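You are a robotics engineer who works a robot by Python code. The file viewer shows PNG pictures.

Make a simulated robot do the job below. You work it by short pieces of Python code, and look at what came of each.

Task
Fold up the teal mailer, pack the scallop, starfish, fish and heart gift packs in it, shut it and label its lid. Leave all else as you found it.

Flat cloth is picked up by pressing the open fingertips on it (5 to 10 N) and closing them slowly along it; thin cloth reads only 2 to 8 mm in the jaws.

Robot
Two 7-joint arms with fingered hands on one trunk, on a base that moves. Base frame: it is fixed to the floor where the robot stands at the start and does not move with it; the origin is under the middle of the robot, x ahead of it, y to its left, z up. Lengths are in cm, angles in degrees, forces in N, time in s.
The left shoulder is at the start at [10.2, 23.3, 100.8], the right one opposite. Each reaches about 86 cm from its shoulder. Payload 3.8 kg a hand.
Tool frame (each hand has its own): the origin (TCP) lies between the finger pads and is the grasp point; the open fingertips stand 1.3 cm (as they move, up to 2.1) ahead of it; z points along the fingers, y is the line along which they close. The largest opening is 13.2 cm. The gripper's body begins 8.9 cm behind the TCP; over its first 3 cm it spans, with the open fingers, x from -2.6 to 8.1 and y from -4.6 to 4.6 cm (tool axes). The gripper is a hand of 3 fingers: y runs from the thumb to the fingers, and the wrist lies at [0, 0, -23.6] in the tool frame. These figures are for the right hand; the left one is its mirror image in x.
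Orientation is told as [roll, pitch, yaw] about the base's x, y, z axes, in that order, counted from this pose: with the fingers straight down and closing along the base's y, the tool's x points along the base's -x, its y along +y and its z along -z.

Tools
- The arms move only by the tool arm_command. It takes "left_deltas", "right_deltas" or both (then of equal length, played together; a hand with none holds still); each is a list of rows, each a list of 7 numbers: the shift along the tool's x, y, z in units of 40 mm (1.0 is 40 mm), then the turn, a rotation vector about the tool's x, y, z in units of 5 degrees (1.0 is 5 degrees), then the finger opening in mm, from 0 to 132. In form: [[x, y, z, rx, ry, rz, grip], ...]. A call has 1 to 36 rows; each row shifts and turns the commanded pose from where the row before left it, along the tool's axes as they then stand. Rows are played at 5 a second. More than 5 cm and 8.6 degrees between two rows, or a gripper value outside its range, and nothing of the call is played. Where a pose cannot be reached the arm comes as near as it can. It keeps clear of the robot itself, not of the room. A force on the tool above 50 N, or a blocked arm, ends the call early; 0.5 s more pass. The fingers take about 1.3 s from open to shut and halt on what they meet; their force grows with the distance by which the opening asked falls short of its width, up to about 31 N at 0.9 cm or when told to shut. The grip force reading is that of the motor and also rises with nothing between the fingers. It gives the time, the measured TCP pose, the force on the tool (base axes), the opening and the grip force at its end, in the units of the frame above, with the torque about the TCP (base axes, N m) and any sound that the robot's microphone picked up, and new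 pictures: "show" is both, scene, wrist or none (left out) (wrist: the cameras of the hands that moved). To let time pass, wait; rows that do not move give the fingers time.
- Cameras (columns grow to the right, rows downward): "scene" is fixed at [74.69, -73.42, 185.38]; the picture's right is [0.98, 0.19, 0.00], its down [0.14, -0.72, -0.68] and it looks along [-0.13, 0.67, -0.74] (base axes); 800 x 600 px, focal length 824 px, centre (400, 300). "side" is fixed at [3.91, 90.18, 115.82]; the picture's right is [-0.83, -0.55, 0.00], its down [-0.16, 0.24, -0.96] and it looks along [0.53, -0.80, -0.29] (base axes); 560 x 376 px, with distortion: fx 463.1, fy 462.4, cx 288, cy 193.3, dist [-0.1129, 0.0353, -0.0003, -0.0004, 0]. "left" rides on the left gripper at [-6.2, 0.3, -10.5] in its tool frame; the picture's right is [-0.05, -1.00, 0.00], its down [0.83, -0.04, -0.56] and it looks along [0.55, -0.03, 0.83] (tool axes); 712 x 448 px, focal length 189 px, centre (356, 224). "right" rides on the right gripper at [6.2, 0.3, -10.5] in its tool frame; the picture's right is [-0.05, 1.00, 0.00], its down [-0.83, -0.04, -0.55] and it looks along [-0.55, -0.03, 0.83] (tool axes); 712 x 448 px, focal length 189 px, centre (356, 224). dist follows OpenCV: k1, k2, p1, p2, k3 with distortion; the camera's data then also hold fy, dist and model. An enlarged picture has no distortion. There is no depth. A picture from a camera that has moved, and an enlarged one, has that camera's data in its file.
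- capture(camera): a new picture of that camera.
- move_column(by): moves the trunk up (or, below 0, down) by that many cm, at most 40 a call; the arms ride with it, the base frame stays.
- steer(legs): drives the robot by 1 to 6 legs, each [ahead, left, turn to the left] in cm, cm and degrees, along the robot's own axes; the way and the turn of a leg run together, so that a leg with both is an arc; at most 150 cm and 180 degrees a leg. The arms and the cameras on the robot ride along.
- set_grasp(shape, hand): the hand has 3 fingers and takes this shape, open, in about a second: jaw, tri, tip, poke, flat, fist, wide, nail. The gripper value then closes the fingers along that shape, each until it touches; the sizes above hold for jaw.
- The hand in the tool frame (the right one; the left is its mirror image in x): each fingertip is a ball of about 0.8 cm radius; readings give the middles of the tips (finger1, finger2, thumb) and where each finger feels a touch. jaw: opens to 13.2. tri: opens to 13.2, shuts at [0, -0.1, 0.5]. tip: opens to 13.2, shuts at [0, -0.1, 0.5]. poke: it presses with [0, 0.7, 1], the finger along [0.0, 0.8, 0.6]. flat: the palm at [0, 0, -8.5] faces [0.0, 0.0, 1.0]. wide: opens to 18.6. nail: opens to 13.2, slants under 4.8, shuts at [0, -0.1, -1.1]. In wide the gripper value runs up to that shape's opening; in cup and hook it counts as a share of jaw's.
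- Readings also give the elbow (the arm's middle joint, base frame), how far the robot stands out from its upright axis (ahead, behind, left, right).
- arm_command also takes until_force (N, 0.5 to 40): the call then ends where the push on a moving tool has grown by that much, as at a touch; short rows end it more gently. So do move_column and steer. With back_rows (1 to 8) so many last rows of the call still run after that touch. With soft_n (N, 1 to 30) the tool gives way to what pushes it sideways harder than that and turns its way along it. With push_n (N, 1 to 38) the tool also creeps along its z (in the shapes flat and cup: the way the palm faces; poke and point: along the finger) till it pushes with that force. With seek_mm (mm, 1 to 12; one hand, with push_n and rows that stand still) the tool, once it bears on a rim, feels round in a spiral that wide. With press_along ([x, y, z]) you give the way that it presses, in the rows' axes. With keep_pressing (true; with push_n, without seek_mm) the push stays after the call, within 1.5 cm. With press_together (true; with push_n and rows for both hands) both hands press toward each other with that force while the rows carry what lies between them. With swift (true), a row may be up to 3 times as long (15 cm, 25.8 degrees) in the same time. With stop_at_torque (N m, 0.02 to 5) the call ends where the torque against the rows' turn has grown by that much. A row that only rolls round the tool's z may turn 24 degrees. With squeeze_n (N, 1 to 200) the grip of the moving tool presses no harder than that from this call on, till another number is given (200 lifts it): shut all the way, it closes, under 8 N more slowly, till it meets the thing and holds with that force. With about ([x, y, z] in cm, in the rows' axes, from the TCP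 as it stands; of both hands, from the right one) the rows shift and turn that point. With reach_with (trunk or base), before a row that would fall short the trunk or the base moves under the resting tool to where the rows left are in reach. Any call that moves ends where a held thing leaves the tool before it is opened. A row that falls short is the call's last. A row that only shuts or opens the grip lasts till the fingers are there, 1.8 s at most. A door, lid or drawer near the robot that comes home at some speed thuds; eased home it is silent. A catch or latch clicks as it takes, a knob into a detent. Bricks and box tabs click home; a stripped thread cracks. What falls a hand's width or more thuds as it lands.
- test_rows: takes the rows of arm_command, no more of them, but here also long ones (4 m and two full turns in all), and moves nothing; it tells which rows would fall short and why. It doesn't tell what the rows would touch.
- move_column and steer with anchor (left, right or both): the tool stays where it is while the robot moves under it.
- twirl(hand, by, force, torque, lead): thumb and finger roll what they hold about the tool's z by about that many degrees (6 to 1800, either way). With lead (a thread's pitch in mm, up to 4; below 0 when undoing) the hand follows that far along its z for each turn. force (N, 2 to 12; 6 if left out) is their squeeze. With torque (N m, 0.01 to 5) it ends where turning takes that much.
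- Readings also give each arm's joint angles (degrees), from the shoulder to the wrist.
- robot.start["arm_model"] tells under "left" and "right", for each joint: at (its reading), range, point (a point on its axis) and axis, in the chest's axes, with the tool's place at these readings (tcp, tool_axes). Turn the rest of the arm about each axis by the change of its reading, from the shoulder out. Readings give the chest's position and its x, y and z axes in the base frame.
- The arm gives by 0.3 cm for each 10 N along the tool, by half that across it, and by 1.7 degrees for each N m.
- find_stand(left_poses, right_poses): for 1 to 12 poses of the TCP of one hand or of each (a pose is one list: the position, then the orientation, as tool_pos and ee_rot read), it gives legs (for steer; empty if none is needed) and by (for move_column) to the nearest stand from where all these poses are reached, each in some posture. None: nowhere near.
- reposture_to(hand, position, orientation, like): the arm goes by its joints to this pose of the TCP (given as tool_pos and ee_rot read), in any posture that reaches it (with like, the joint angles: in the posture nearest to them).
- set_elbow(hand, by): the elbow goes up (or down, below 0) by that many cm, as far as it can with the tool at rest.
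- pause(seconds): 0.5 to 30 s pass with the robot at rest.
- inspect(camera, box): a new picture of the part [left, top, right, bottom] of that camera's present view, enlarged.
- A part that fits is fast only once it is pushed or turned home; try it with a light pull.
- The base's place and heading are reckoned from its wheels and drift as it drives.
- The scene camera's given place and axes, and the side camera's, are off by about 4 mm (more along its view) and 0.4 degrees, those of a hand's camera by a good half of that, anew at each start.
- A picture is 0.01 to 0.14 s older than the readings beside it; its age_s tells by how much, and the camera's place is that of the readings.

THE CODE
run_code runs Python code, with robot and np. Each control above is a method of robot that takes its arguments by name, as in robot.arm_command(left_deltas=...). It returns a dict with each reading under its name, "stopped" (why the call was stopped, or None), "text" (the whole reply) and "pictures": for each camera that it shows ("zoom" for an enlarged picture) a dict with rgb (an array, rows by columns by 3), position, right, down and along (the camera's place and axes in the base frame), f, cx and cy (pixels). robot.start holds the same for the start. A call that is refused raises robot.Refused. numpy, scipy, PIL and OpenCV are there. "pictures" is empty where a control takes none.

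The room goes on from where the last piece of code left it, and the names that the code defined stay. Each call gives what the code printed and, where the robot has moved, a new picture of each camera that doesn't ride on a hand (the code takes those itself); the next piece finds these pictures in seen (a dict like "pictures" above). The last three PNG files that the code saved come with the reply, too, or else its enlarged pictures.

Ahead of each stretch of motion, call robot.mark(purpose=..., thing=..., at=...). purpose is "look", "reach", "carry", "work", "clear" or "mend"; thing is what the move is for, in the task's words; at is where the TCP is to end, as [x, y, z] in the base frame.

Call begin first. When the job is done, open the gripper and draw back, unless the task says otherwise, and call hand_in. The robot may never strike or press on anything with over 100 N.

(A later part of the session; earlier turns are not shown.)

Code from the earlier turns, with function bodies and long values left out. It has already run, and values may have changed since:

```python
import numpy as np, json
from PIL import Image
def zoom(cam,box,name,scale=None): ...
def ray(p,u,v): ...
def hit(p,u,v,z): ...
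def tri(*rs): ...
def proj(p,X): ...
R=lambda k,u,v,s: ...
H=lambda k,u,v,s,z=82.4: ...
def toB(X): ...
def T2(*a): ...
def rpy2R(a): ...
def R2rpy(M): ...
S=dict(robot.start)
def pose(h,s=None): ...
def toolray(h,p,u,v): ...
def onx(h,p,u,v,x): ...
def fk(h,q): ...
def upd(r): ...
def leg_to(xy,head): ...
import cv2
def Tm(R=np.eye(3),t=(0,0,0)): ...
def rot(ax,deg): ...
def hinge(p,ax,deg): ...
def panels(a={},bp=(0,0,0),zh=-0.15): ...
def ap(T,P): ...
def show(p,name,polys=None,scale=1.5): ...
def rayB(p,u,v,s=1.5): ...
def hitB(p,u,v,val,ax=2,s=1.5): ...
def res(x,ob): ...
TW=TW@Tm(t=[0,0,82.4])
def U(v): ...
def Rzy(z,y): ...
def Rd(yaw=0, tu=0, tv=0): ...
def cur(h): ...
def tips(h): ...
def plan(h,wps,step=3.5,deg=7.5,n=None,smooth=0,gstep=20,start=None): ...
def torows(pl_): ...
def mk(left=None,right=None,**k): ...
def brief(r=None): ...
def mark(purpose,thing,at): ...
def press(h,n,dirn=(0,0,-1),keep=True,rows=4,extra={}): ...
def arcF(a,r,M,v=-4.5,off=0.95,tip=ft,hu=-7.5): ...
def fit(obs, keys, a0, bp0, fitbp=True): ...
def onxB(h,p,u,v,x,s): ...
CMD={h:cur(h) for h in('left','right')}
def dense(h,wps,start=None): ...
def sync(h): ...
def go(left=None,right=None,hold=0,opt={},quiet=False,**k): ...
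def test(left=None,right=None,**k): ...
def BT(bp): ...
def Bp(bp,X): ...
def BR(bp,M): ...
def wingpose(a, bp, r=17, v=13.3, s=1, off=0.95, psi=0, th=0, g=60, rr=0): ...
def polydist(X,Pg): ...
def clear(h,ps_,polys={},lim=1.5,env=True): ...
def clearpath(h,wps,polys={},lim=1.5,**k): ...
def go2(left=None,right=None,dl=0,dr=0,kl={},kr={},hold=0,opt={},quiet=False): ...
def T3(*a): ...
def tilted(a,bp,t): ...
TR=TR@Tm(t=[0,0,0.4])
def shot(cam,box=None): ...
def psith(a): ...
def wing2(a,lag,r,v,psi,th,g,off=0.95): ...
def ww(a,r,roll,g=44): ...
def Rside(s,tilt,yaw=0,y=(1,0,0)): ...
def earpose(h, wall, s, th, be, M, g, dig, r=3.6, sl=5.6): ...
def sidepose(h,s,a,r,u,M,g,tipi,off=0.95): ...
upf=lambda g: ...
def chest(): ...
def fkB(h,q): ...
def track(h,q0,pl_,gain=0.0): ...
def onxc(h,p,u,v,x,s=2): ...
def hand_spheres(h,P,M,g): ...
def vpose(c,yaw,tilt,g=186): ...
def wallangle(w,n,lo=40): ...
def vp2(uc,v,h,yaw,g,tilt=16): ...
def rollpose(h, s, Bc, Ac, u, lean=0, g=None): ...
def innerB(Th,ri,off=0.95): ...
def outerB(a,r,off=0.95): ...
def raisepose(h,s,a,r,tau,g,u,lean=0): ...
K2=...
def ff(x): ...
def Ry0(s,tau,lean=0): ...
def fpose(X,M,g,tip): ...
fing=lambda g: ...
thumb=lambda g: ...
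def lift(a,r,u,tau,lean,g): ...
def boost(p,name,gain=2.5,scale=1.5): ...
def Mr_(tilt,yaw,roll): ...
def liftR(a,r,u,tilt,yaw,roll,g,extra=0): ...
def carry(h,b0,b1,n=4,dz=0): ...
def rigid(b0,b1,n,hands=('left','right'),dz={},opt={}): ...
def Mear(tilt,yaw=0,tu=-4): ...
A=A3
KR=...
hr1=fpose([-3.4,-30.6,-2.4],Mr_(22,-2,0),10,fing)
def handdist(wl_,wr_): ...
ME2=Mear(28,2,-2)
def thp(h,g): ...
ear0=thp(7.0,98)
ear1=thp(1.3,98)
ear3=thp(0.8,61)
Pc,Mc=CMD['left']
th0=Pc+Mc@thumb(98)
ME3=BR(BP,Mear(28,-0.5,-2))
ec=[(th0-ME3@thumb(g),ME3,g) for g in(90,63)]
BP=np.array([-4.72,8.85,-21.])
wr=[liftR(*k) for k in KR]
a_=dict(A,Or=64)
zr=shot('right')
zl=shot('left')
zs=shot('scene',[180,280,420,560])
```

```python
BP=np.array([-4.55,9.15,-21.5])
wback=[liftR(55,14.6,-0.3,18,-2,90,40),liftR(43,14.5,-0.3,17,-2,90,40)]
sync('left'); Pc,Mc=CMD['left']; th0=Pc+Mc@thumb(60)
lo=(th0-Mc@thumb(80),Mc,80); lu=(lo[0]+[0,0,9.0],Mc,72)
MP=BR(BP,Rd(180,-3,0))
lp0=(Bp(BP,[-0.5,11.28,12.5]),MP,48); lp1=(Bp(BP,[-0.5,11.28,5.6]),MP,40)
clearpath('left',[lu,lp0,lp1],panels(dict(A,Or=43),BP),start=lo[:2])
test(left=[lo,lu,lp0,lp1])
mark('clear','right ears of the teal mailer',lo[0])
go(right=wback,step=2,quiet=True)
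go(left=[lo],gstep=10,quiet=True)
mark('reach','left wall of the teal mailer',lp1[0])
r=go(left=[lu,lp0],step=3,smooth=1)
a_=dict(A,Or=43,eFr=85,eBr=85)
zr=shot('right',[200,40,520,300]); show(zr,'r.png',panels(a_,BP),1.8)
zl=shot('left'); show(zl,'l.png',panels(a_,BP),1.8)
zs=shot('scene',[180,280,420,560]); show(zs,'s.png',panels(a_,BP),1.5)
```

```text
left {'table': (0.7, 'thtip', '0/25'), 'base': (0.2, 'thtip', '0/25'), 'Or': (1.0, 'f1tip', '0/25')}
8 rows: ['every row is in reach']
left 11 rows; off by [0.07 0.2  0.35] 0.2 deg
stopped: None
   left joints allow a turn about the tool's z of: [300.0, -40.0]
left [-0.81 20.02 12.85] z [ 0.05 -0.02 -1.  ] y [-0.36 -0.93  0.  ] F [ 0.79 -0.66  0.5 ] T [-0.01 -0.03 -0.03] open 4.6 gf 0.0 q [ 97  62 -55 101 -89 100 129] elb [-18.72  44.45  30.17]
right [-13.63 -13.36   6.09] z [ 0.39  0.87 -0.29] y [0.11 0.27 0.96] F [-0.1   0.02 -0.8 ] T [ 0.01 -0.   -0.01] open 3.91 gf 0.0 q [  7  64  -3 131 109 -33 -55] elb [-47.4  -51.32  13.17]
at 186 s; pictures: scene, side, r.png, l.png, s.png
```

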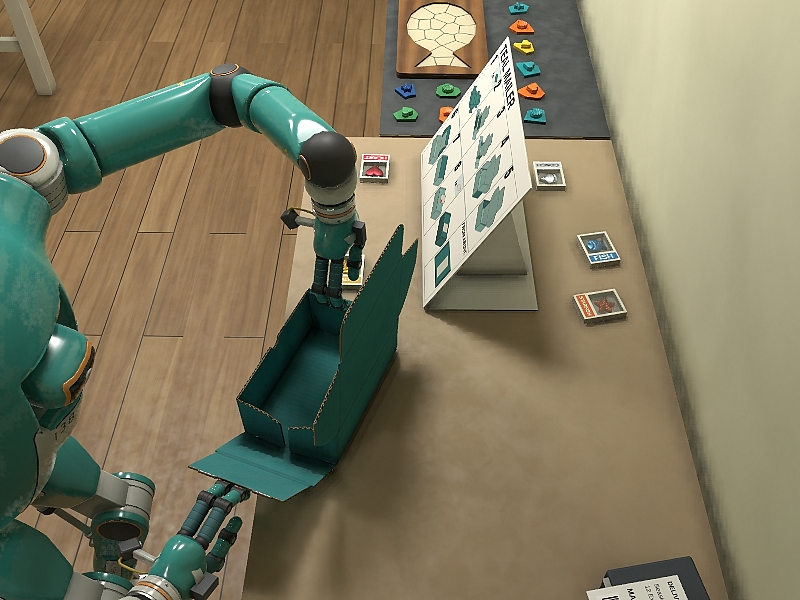

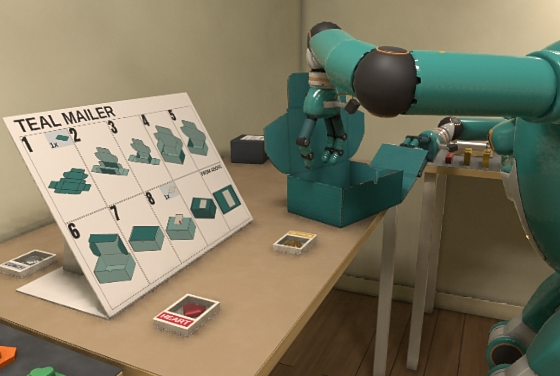

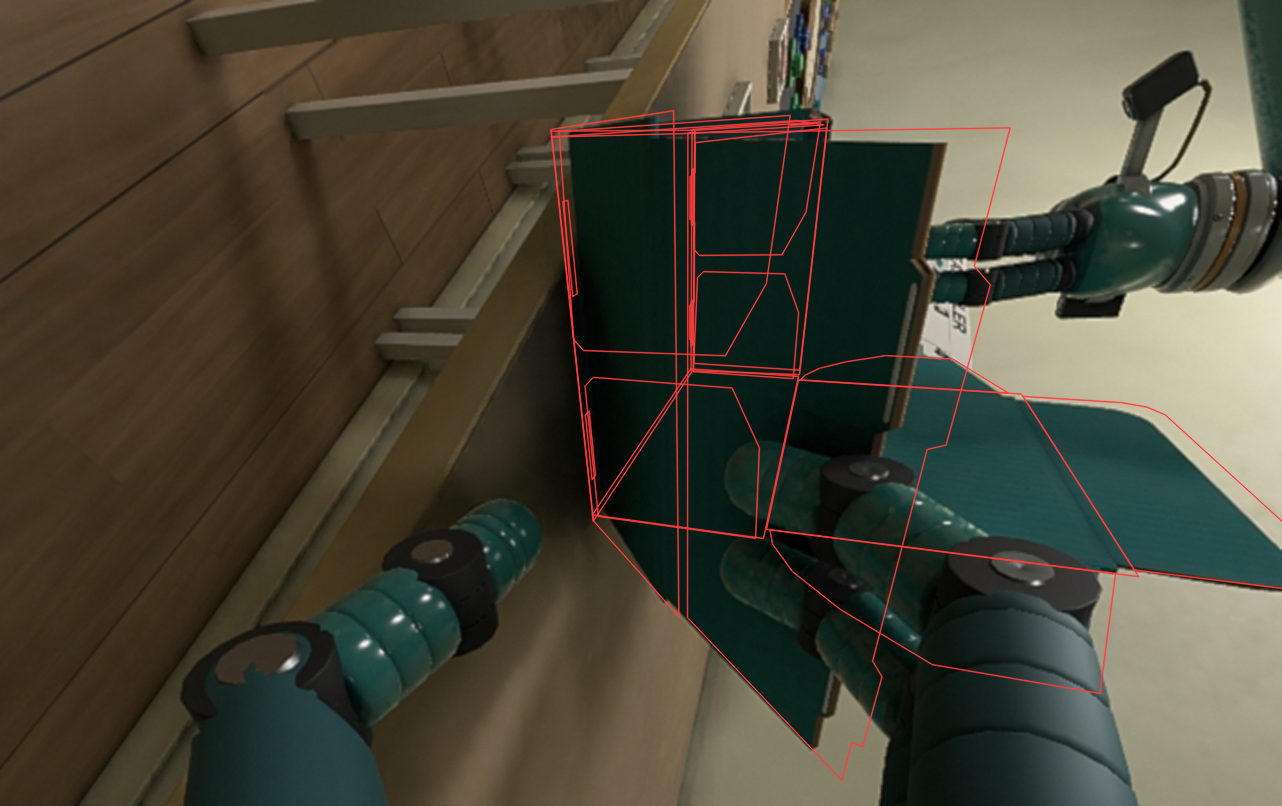

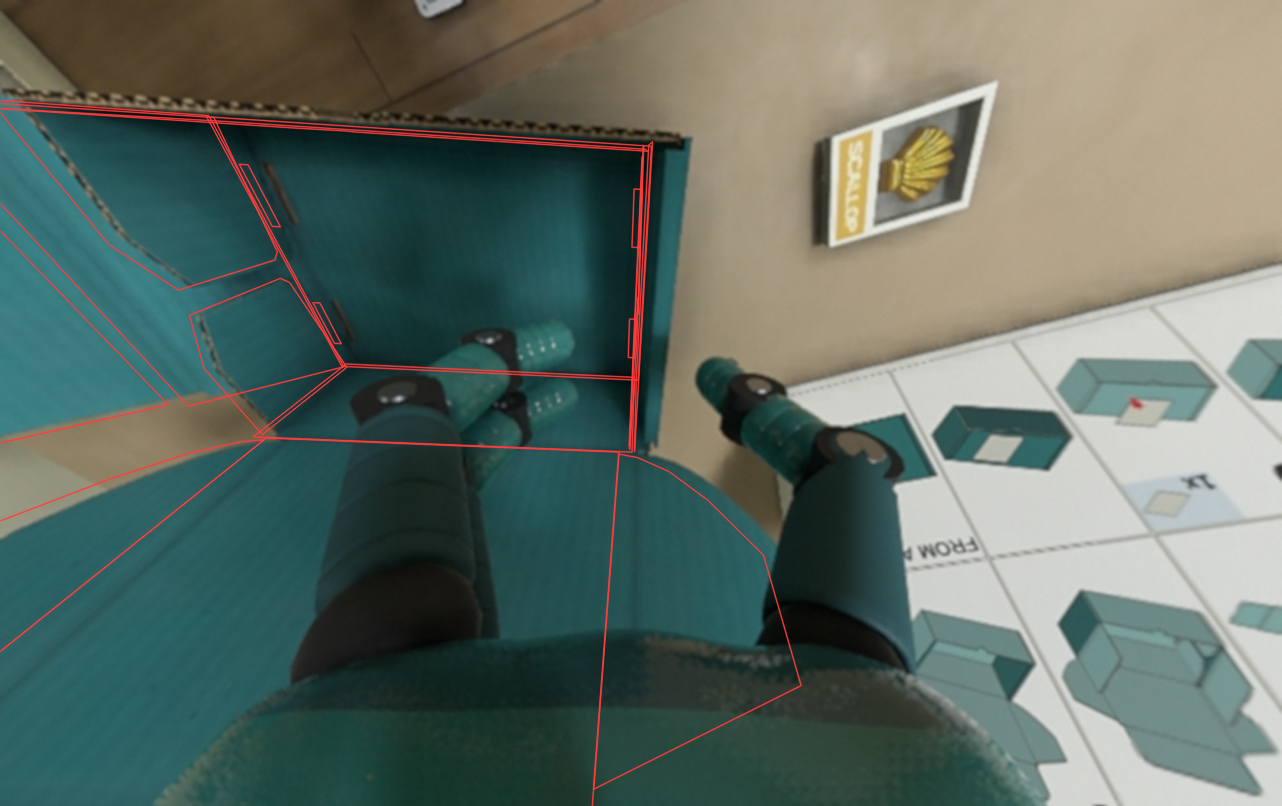

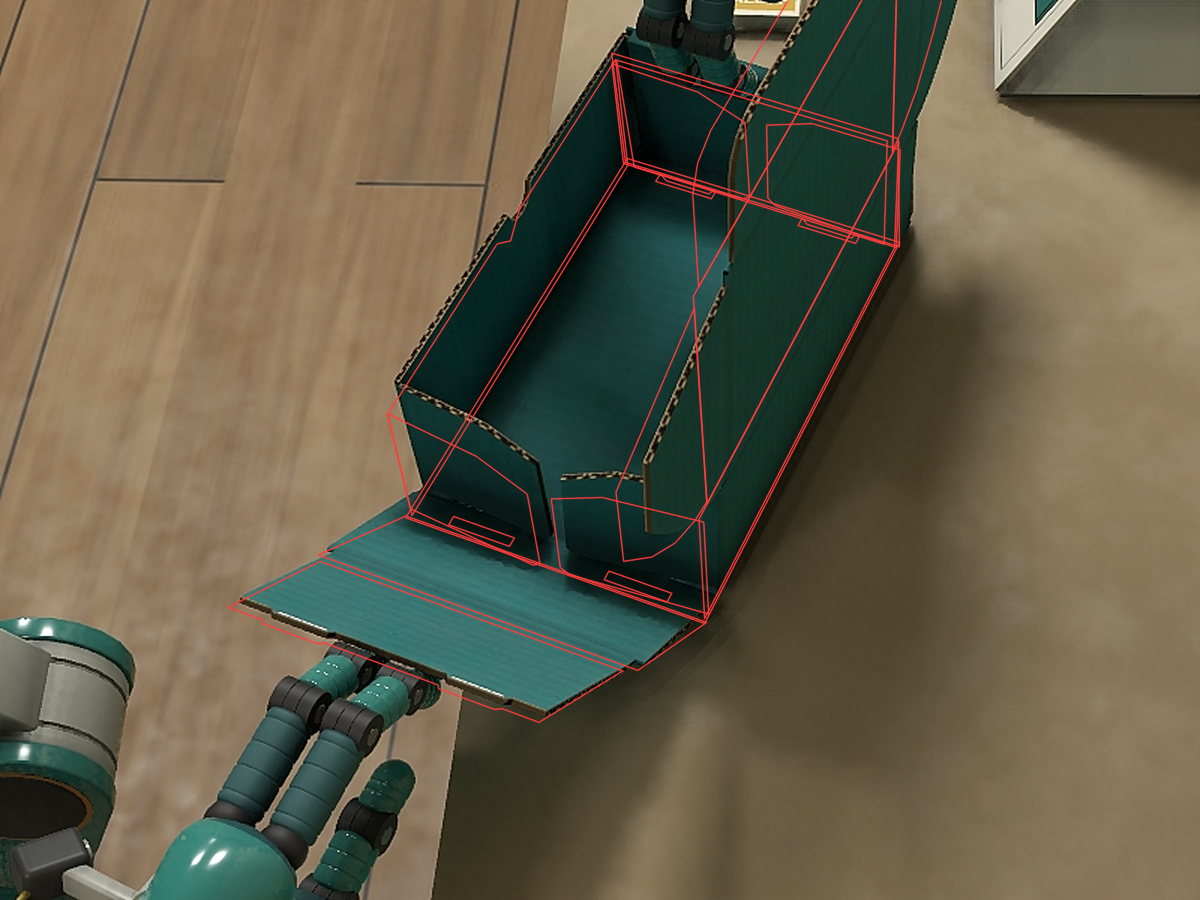

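```python
obs=[(zl,(266,163),1.8,'slotr-1',1),(zl,(295,224),1.8,'slotr-1',0),(zl,(334,300),1.8,'slotr1',0),(zl,(351,342),1.8,'slotr1',1),(zl,(682,139),1.8,'Ol',1),(zl,(190,287),1.8,'eFr',3),(zl,(202,319),1.8,'eBr',3),(zl,(270,423),1.8,'eBr',5),
(zr,(938,145),1.8,'Ir',1),(zr,(815,745),1.8,'Ir',10),(zr,(573,140),1.8,'Or',0),(zr,(668,602),1.8,'Or',2)]
A3,b3=fit(obs,['eFr','eBr','Or','B'],a_,BP)
obs2=[(zs,(240,600),1.5,'Ir',1),(zs,(545,712),1.5,'Ir',10),(zs,(327,549),1.5,'Or',1),(zs,(640,665),1.5,'Or',2),(zs,(402,383),1.5,'eFr',5),(zs,(630,32),1.5,'Ol',1),(zs,(418,492),1.5,'Or',0)]
fit(obs2,['Or'],A3,b3)
BP=b3; A=A3
lp1=(Bp(BP,[-0.5,11.28,5.6]),BR(BP,Rd(180,-3,0)),36)
print(lp1[0],clear('left',lp1,panels(A,BP)))
```

```text
bp [ -4.1  10.4 -21.1] {'F': 90.5, 'B': 91.6, 'L': 0.5, 'eBl': 89.0, 'eFl': 89.0, 'Ol': 90.0, 'eBr': 75.5, 'eFr': 78.8, 'Sl': 90.0, 'Il': 90.0, 'Or': 39.7} err 3.8
bp [ -4.    10.28 -22.22] {'F': 90.5, 'B': 91.6, 'L': 0.5, 'eBl': 89.0, 'eFl': 89.0, 'Ol': 90.0, 'eBr': 75.5, 'eFr': 78.8, 'Sl': 90.0, 'Il': 90.0, 'Or': 39.7} err 3.1
[-0.51 21.1   5.6 ] {'Ol': (1.5, 'thtip'), 'Il': (1.5, 'f2tip')}
at 186 s; pictures: none, as the robot has not moved
```

```python
BP=np.array([-4.05,10.25,-21.5])
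lp1=(Bp(BP,[-0.5,11.2,5.3]),BR(BP,Rd(180,-3,0)),34)
mark('reach','left wall of the teal mailer',lp1[0])
go(left=[lp1],step=2.5,quiet=True)
go(left=[(lp1[0],lp1[1],0)],gstep=12,hold=1,quiet=True)
r=press('left',9,rows=3)
zr=shot('right',[200,40,520,300]); show(zr,'r.png',panels(A,BP),1.8)
zl=shot('left'); show(zl,'l.png',panels(A,BP),1.8)
zs=shot('scene',[180,280,420,560]); show(zs,'s.png',panels(A,BP),1.5)
```

```text
stopped: None
   left_mean force: [-0.58, 1.04, 5.95]
   left_still pressing with: 9
   left_touch: [[-1.17, 0.52, 0.31], [1.24, 0.44, 0.43], [0.04, -0.43, 0.18]]
   right_mean force: [0.15, -0.54, -0.03]
   right_touch: [[1.18, 4.64, -0.25], -, -]
   left joints allow a turn about the tool's z of: [300.0, -40.0]
left [-0.44 20.98  5.33] z [ 0.05 -0.02 -1.  ] y [-0.37 -0.93  0.  ] F [0.3  1.57 9.6 ] T [-0.04  0.01 -0.01] open 1.02 gf 31.6 q [ 89  62 -58 102 -96  92 127] elb [-19.79  45.46  26.72]
right [-13.7  -13.36   6.09] z [ 0.39  0.87 -0.29] y [0.11 0.27 0.96] F [-1.25 -0.17  0.  ] T [0.   0.   0.04] open 3.87 gf 0.1 q [  7  64  -3 131 109 -33 -55] elb [-47.4  -51.32  13.17]
at 190 s; pictures: scene, side, r.png, l.png, s.png
```

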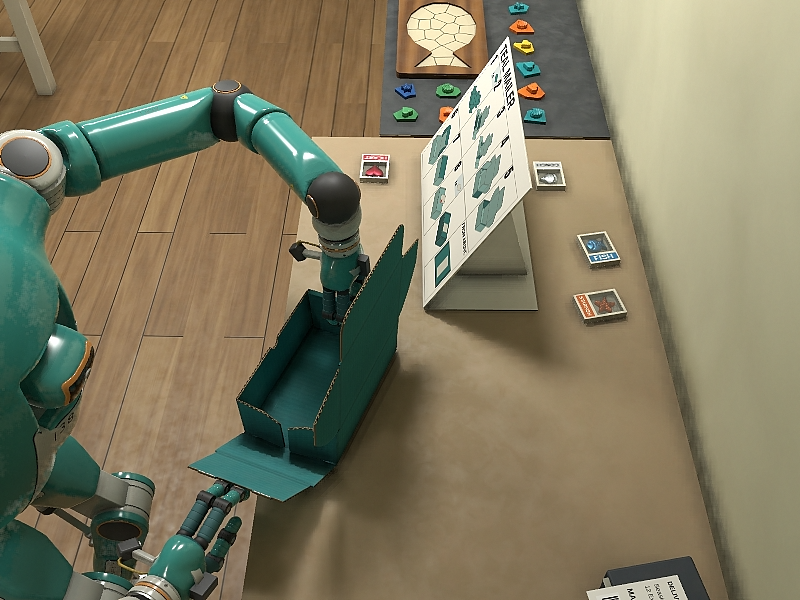

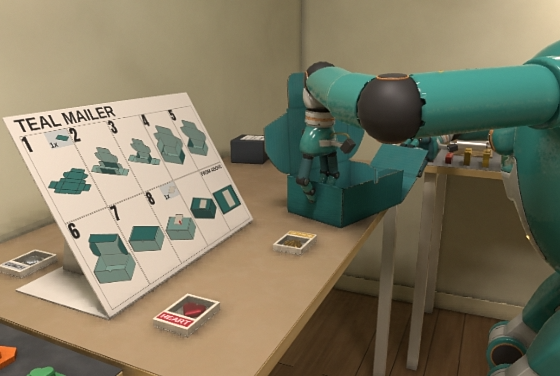

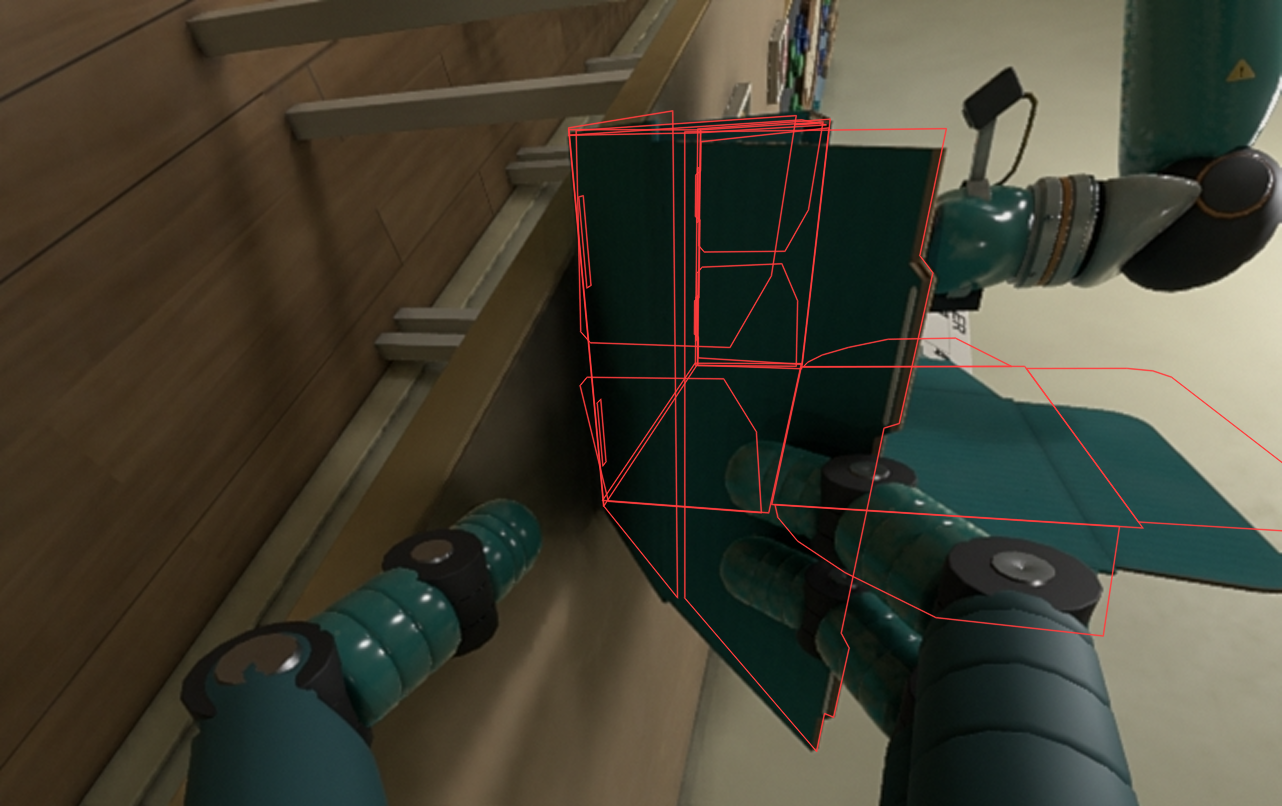

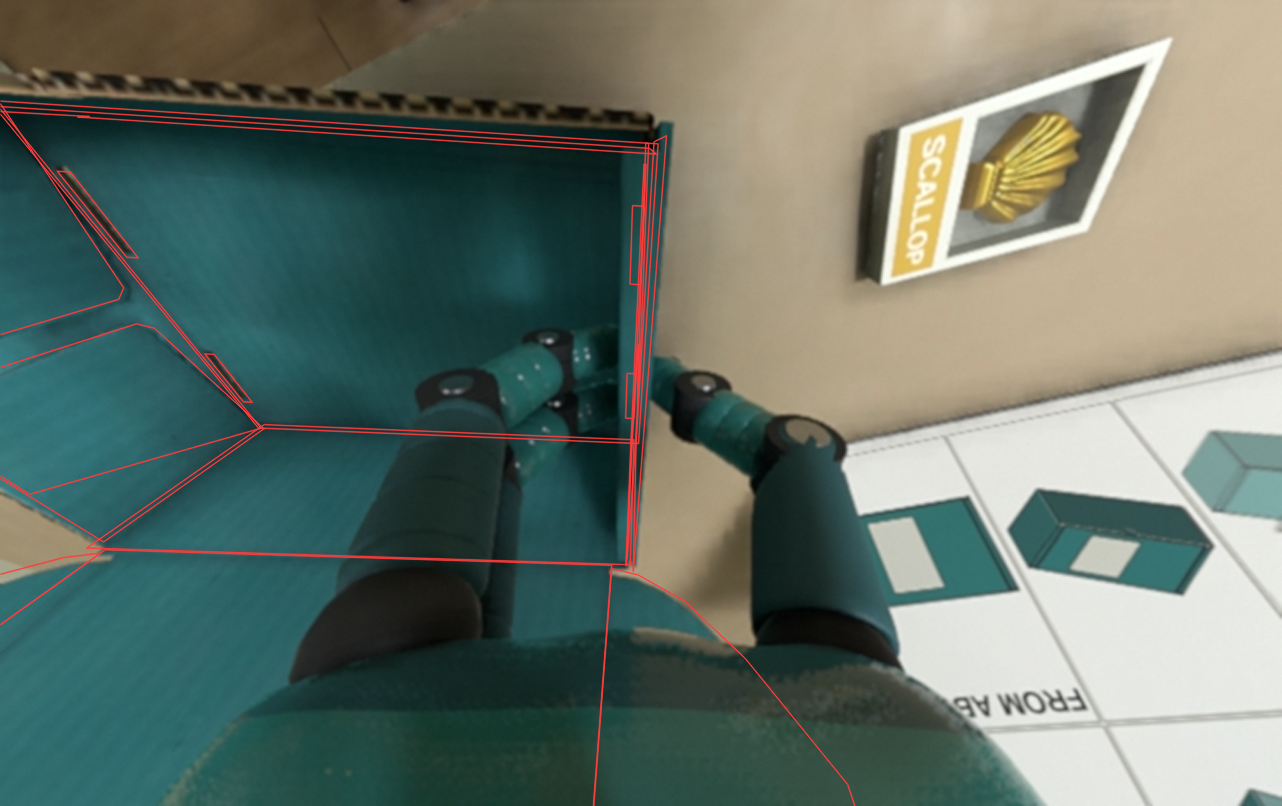

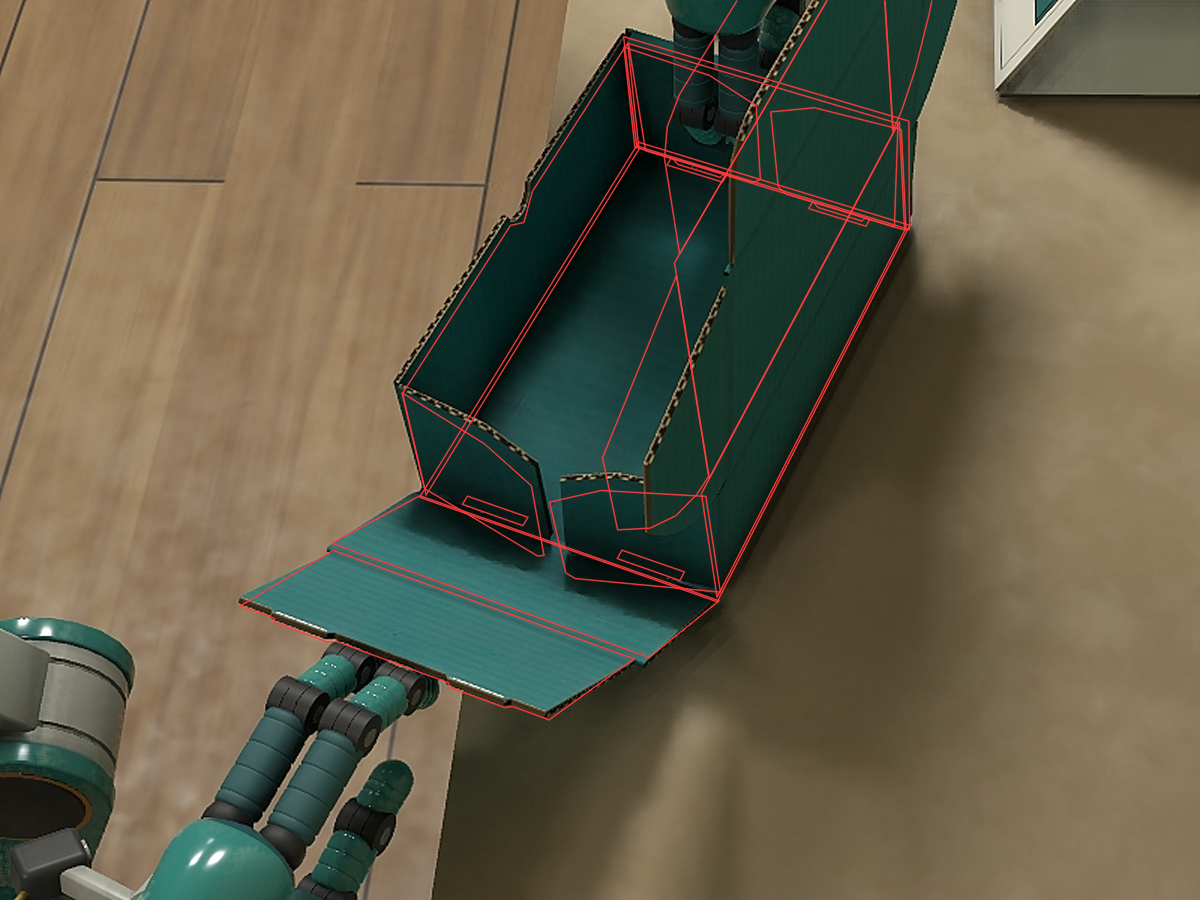

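```python
BP=np.array([-4.05,10.2,-21.3]); A.update(F=88.5,B=87.5,eFr=89,eBr=89)
UR=0.3
wr2=[liftR(50,14.6,0,17,-2,90,40),liftR(62,14.8,0.1,16,-2,90,46),liftR(73,14.9,0.2,14,-2,90,55),liftR(83,15,0.3,12,-2,90,63),liftR(91,15,0.3,10,-2,90,70)]
v2=[rollpose('right',-1,innerB(T,ri)+0.12*np.array([np.cos(np.radians(T)),np.sin(np.radians(T))])*(T<100),(va+0.1,ha),UR,-2) for T,ri,va,ha in K2]
for w,k in zip(v2,K2): print(k[0],w[0],round(w[2]),clear('right',w,panels(dict(A,Or=90,Sr=k[0]/2,Ir=k[0]/2),BP),0.8),handdist(cur('left')+(10,),w))
test(right=wr2+v2)
tr=track('right',S['right_joint angles'],plan('right',wr2+v2,step=5,deg=15)); print(np.array([e for q,e in tr]).round(0).T)
mark('work','right side wall of the teal mailer',v2[2][0])
r=go(right=wr2+v2[:3],step=1.3,deg=5,gstep=10,hold=1)
a_=dict(A,Or=90,Sr=27,Ir=27)
zr=shot('right'); show(zr,'r.png',panels(a_,BP),1.8)
zl=shot('left',[0,0,356,300]); show(zl,'l.png',panels(a_,BP),1.8)
zs=shot('scene',[180,280,420,560]); show(zs,'s.png',panels(a_,BP),1.5)
```

```text
18 [-8.25 -1.35 10.83] 73 {'Or': (0.7, 'thtip'), 'Ir': (0.2, 'f1tip')} (16.5, 'f2p', 'f1tip')
36 [-7.83 -0.29 10.66] 74 {'eBr': (0.7, 'thtip'), 'Or': (0.5, 'thtip'), 'Ir': (0.2, 'f1tip')} (14.4, 'f2p', 'f1tip')
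54 [-7.48  0.62 10.1 ] 74 {'eBr': (0.6, 'thtip'), 'Or': (0.4, 'thtip'), 'Ir': (0.2, 'f1tip')} (12.5, 'f2p', 'f1tip')
72 [-7.21  1.3   9.24] 73 {'eFr': (0.8, 'thtip'), 'eBr': (0.6, 'thtip'), 'Or': (0.3, 'thtip'), 'Ir': (0.2, 'f1tip')} (10.9, 'f2p', 'f1tip')
90 [-7.05  1.73  8.16] 70 {'eFr': (0.8, 'thtip'), 'eBr': (0.5, 'thtip'), 'Or': (0.3, 'thtip'), 'Ir': (0.2, 'f1tip')} (10.0, 'f1p', 'f1tip')
105 [-7.02  1.8   7.13] 65 {'eFr': (0.7, 'thtip'), 'eBr': (0.5, 'thtip'), 'Or': (0.3, 'thtip'), 'Ir': (0.1, 'f1tip')} (9.5, 'f1p', 'f1m')
120 [-7.09  1.61  6.16] 58 {'eFr': (0.7, 'thtip'), 'eBr': (0.5, 'thtip'), 'Or': (0.3, 'thtip'), 'Ir': (0.1, 'f1tip')} (9.2, 'f2p', 'f2p')
135 [-7.25  1.22  5.29] 48 {'eFr': (0.7, 'thtip'), 'eBr': (0.5, 'thtip'), 'Or': (0.3, 'thtip'), 'Ir': (0.1, 'f1tip')} (9.2, 'f2p', 'f2p')
150 [-7.45  0.69  4.62] 36 {'eFr': (0.7, 'thtip'), 'eBr': (0.5, 'thtip'), 'Or': (0.3, 'thtip'), 'Ir': (0.1, 'f1tip')} (9.8, 'f2p', 'f2p')
163 [-7.65  0.18  4.14] 25 {'eFr': (0.7, 'thtip'), 'eBr': (0.5, 'thtip'), 'Or': (0.3, 'thtip'), 'Ir': (0.1, 'f1tip')} (10.7, 'f2p', 'f2p')
172 [-7.8  -0.19  3.91] 17 {'eFr': (0.7, 'thtip'), 'eBr': (0.5, 'thtip'), 'Or': (0.3, 'thtip'), 'Ir': (0.1, 'f1tip')} (11.5, 'f2p', 'f2p')
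180 [-7.92 -0.5   3.79] 11 {'eFr': (0.3, 'f1tip'), 'eBr': (0.3, 'f2tip'), 'Or': (0.3, 'thtip'), 'Ir': (0.1, 'f2tip')} (12.0, 'f2p', 'f2p')
11 rows: ['every row is in reach']
[[-42. -38. -33. -28. -23. -18. -15. -14. -14. -14.]
 [-52. -50. -48. -45. -42. -38. -33. -29. -28. -30.]
 [ 15.  14.  13.  14.  17.  20.  22.  23.  23.  23.]]
right 18 rows; off by [-1.04 -3.14  0.56] 28.9 deg
stopped: stopped in row 13 (right hand): the arm was blocked (forearm on something outside); the commanded pose is now the measured one
   left_still pressing with: 9
   left_touch: [[-1.3, 0.48, 0.36], [1.23, 0.43, 0.33], [-0.12, -0.38, 0.25]]
   right_touch: [[1.62, 5.0, 1.4], -, -]
   right joints allow a turn about the tool's z of: [220.0, -320.0]
   the right forearm leant on something, up to 56 N
   hardest press of base, trunk or arm so far: 56 N
   stops so far: 1
   stopped in row 13 (right hand): the arm was blocked (forearm on something outside); the commanded pose is now the measured one
left [-0.47 20.98  5.31] z [ 0.05 -0.02 -1.  ] y [-0.37 -0.93 -0.  ] F [-2.2   2.35  9.6 ] T [-0.03  0.02 -0.07] open 1.03 gf 30.6 q [ 90  62 -58 102 -96  93 127] elb [-19.66  45.3   26.54]
right [-8.52 -2.52 10.66] z [ 0.39  0.89 -0.21] y [0.07 0.2  0.98] F [-0.38 -0.94  0.6 ] T [ 0.03  0.   -0.01] open 7.45 gf 0.1 q [ 36  58 -24 131  76 -28 -18] elb [-35.11 -47.01  10.22]
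at 194 s; hardest press of base, trunk or arm so far: 56 N; pictures: scene, side, r.png, l.png, s.png
```

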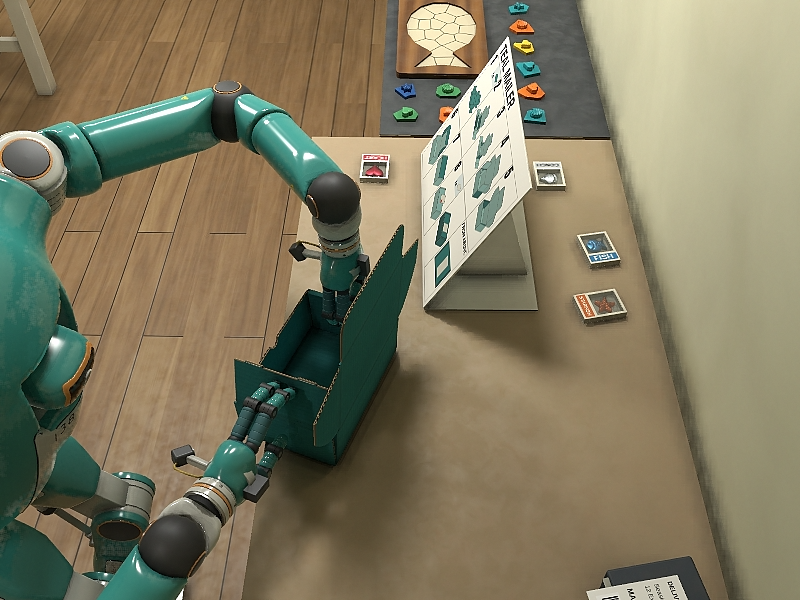

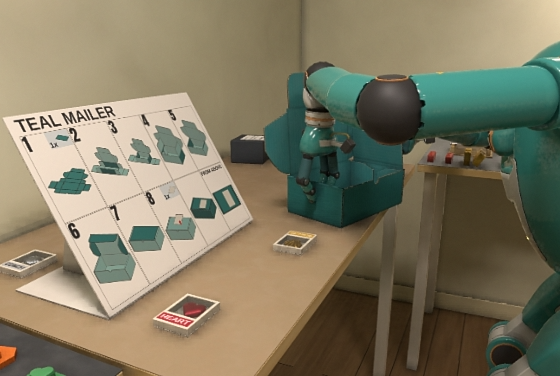

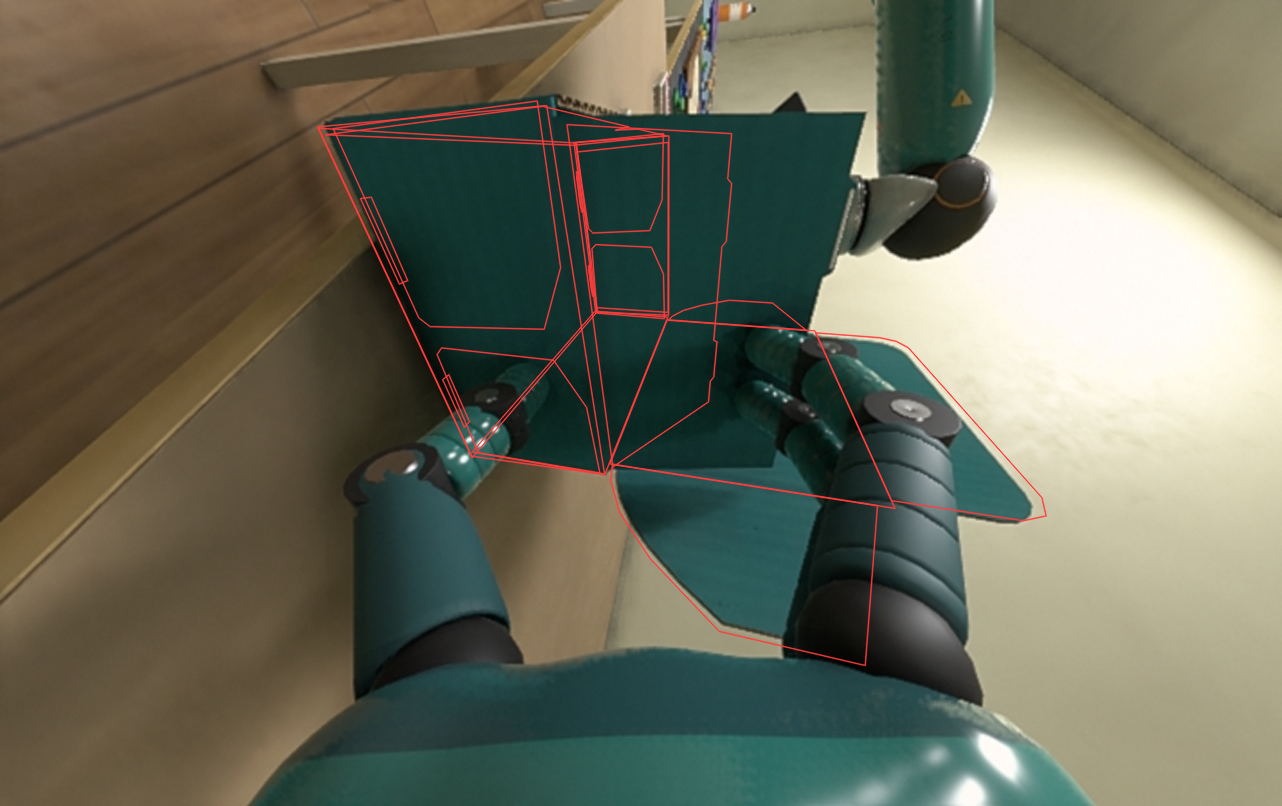

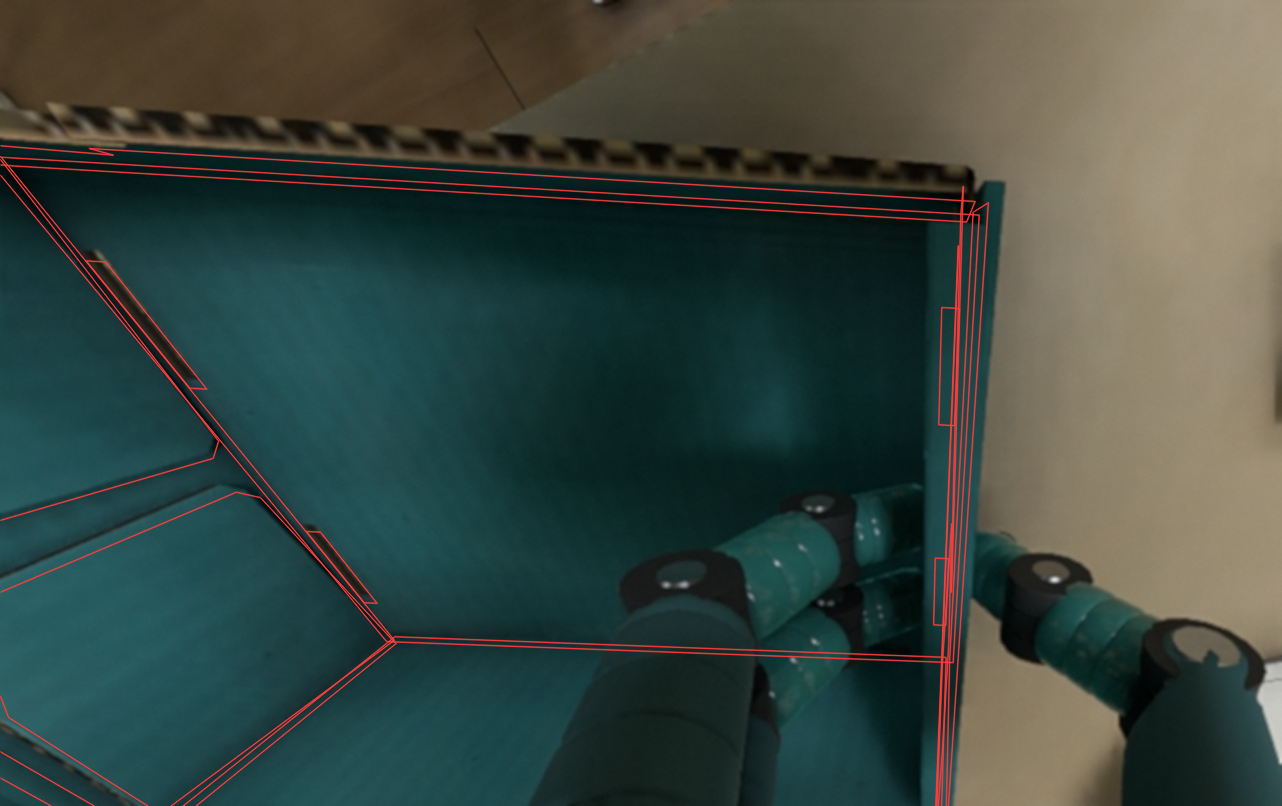

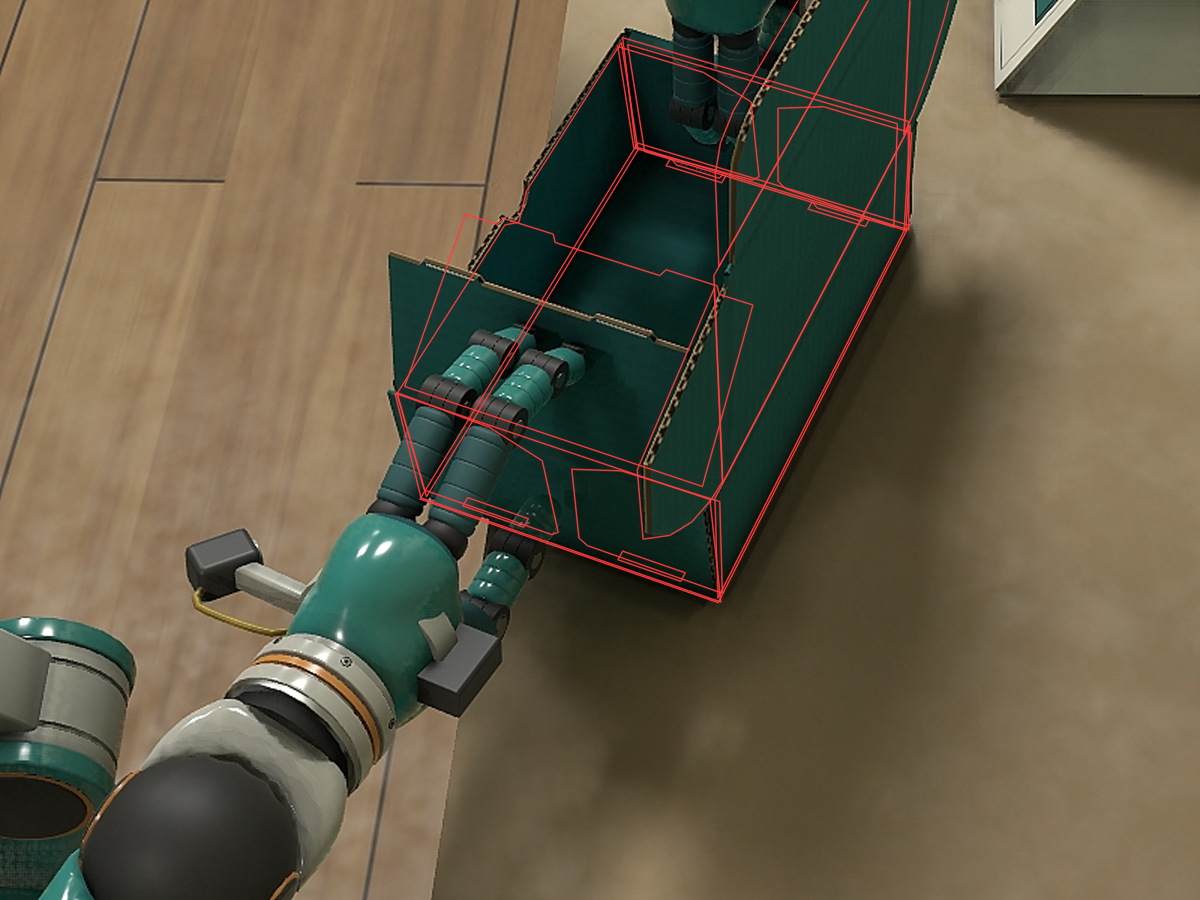

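```python
zd=shot('side',[400,105,520,195]); boost(zd,'d.png',1.1,2)
p0=robot.start['pictures']['side']['rgb']; Image.fromarray(cv2.resize(np.ascontiguousarray(p0[105:195,400:520]),None,fx=8,fy=8,interpolation=cv2.INTER_CUBIC)).save('d0.png')
zl=shot('left'); show(zl,'l.png',None,1.8)
e=ap(np.linalg.inv(TR),S['right_elbow']); print(e,proj(zd,ap(TW,e))*2)
```

```text
[-35.11 -47.01  10.22] [809.54 249.87]
at 194 s; hardest press of base, trunk or arm so far: 56 N; pictures: d.png, d0.png, l.png
```

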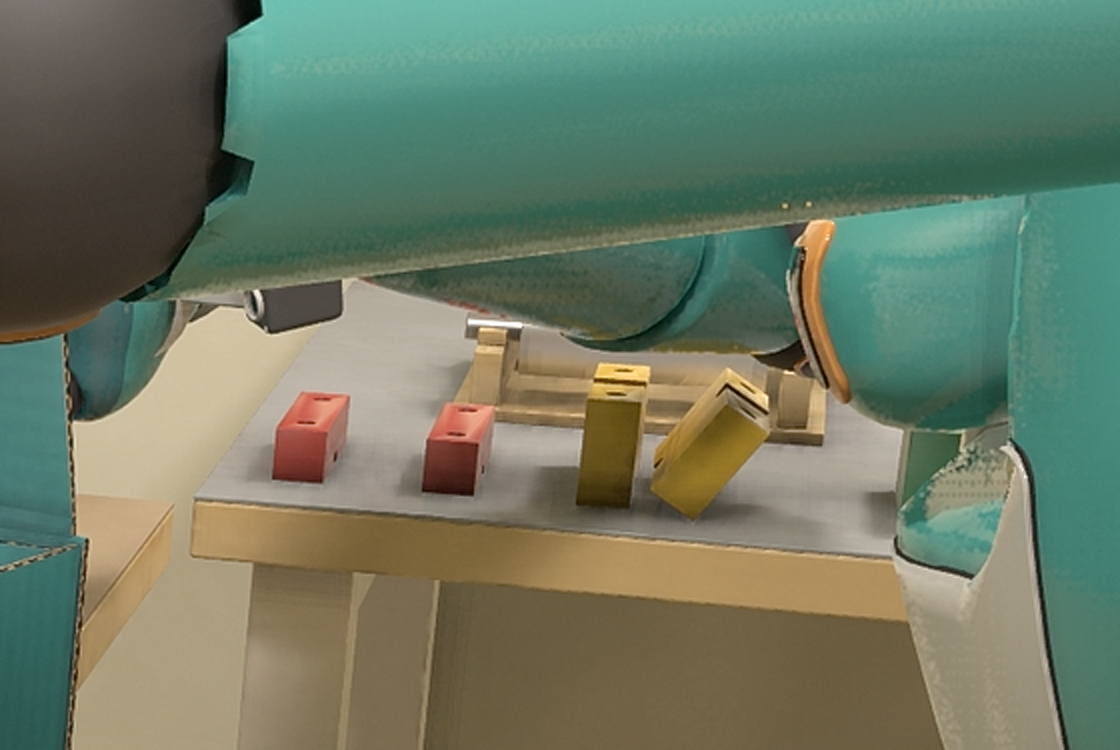

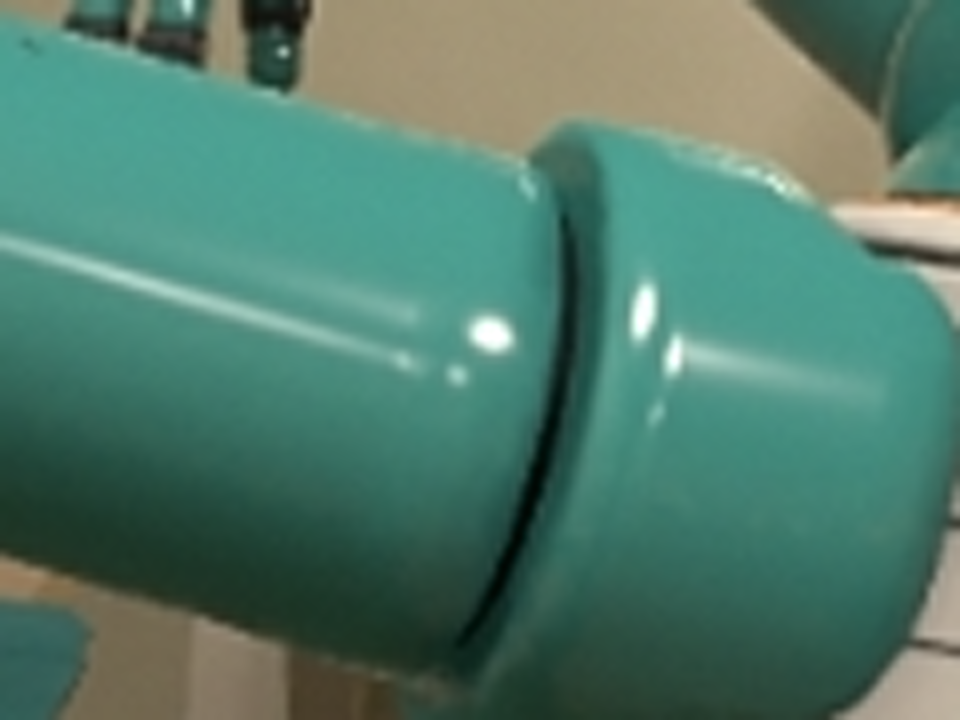

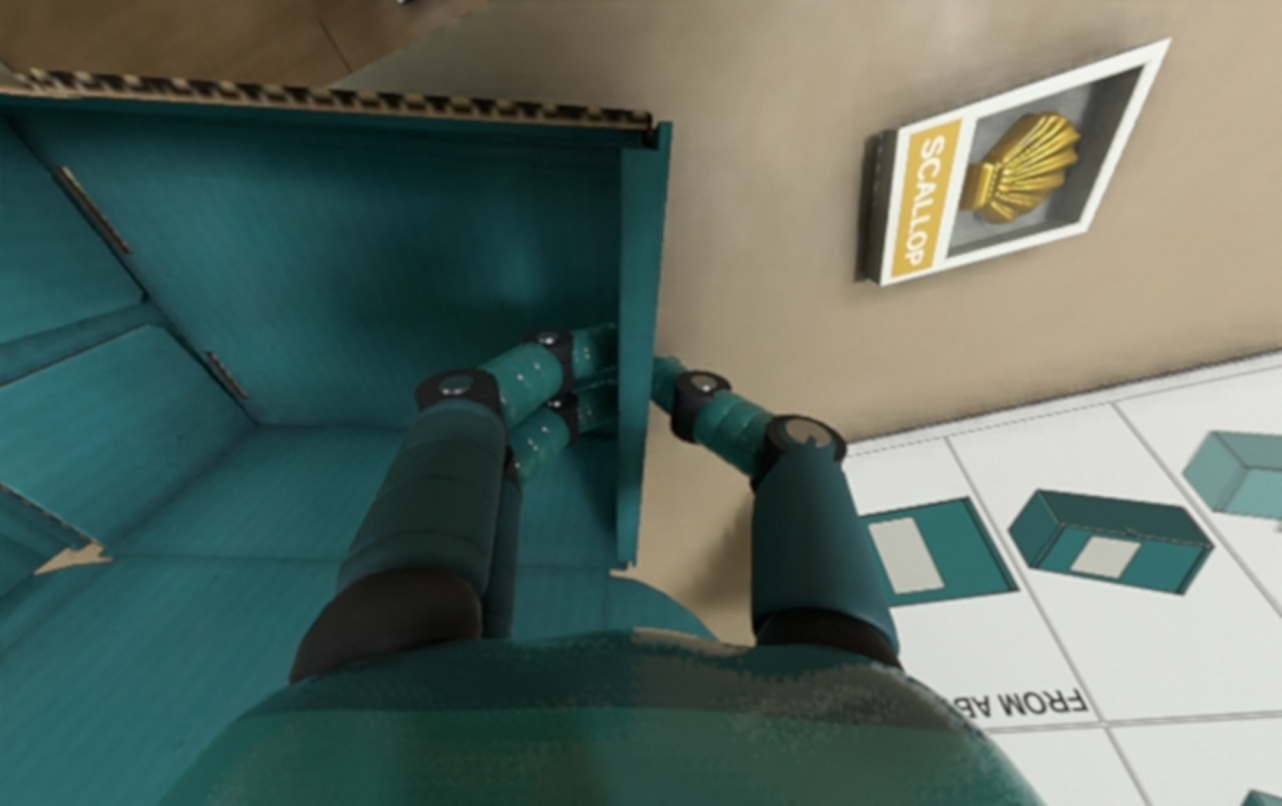

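```python
zd_before=zd
mark('mend','right elbow off the yellow block',cur('right')[0])
r=upd(robot.set_elbow(hand='right',by=9)); brief(r); sync('right')
zd=shot('side',[400,105,520,195]); boost(zd,'d.png',1.1,2)
zs=shot('scene',[180,280,420,560]); show(zs,'s.png',panels(dict(A,Or=90,Sr=3,Ir=3),BP),1.5)
```

```text
stopped: None
   left_still pressing with: 9
   left_touch: [[-1.19, 0.53, 0.44], [1.12, 0.54, 0.4], [0.0, -0.44, 0.19]]
   right_touch: [[1.65, 4.47, 1.4], -, -]
   hardest press of base, trunk or arm so far: 56 N
   stops so far: 1
left [-0.47 20.99  5.31] z [ 0.05 -0.02 -1.  ] y [-0.37 -0.93 -0.  ] F [-1.04  2.54  9.3 ] T [-0.02  0.05 -0.07] open 1.03 gf 31.3 q [ 89  62 -58 102 -96  92 127] elb [-19.35  45.21  26.63]
right [-8.53 -2.49 10.67] z [ 0.39  0.89 -0.21] y [0.07 0.2  0.98] F [-0.46 -0.83  0.3 ] T [ 0.07 -0.01 -0.01] open 7.3 gf 0.0 q [ 49  72 -44 132  62 -10   3] elb [-32.18 -50.22  18.49]
at 195 s; hardest press of base, trunk or arm so far: 56 N; pictures: scene, side, d.png, s.png
```

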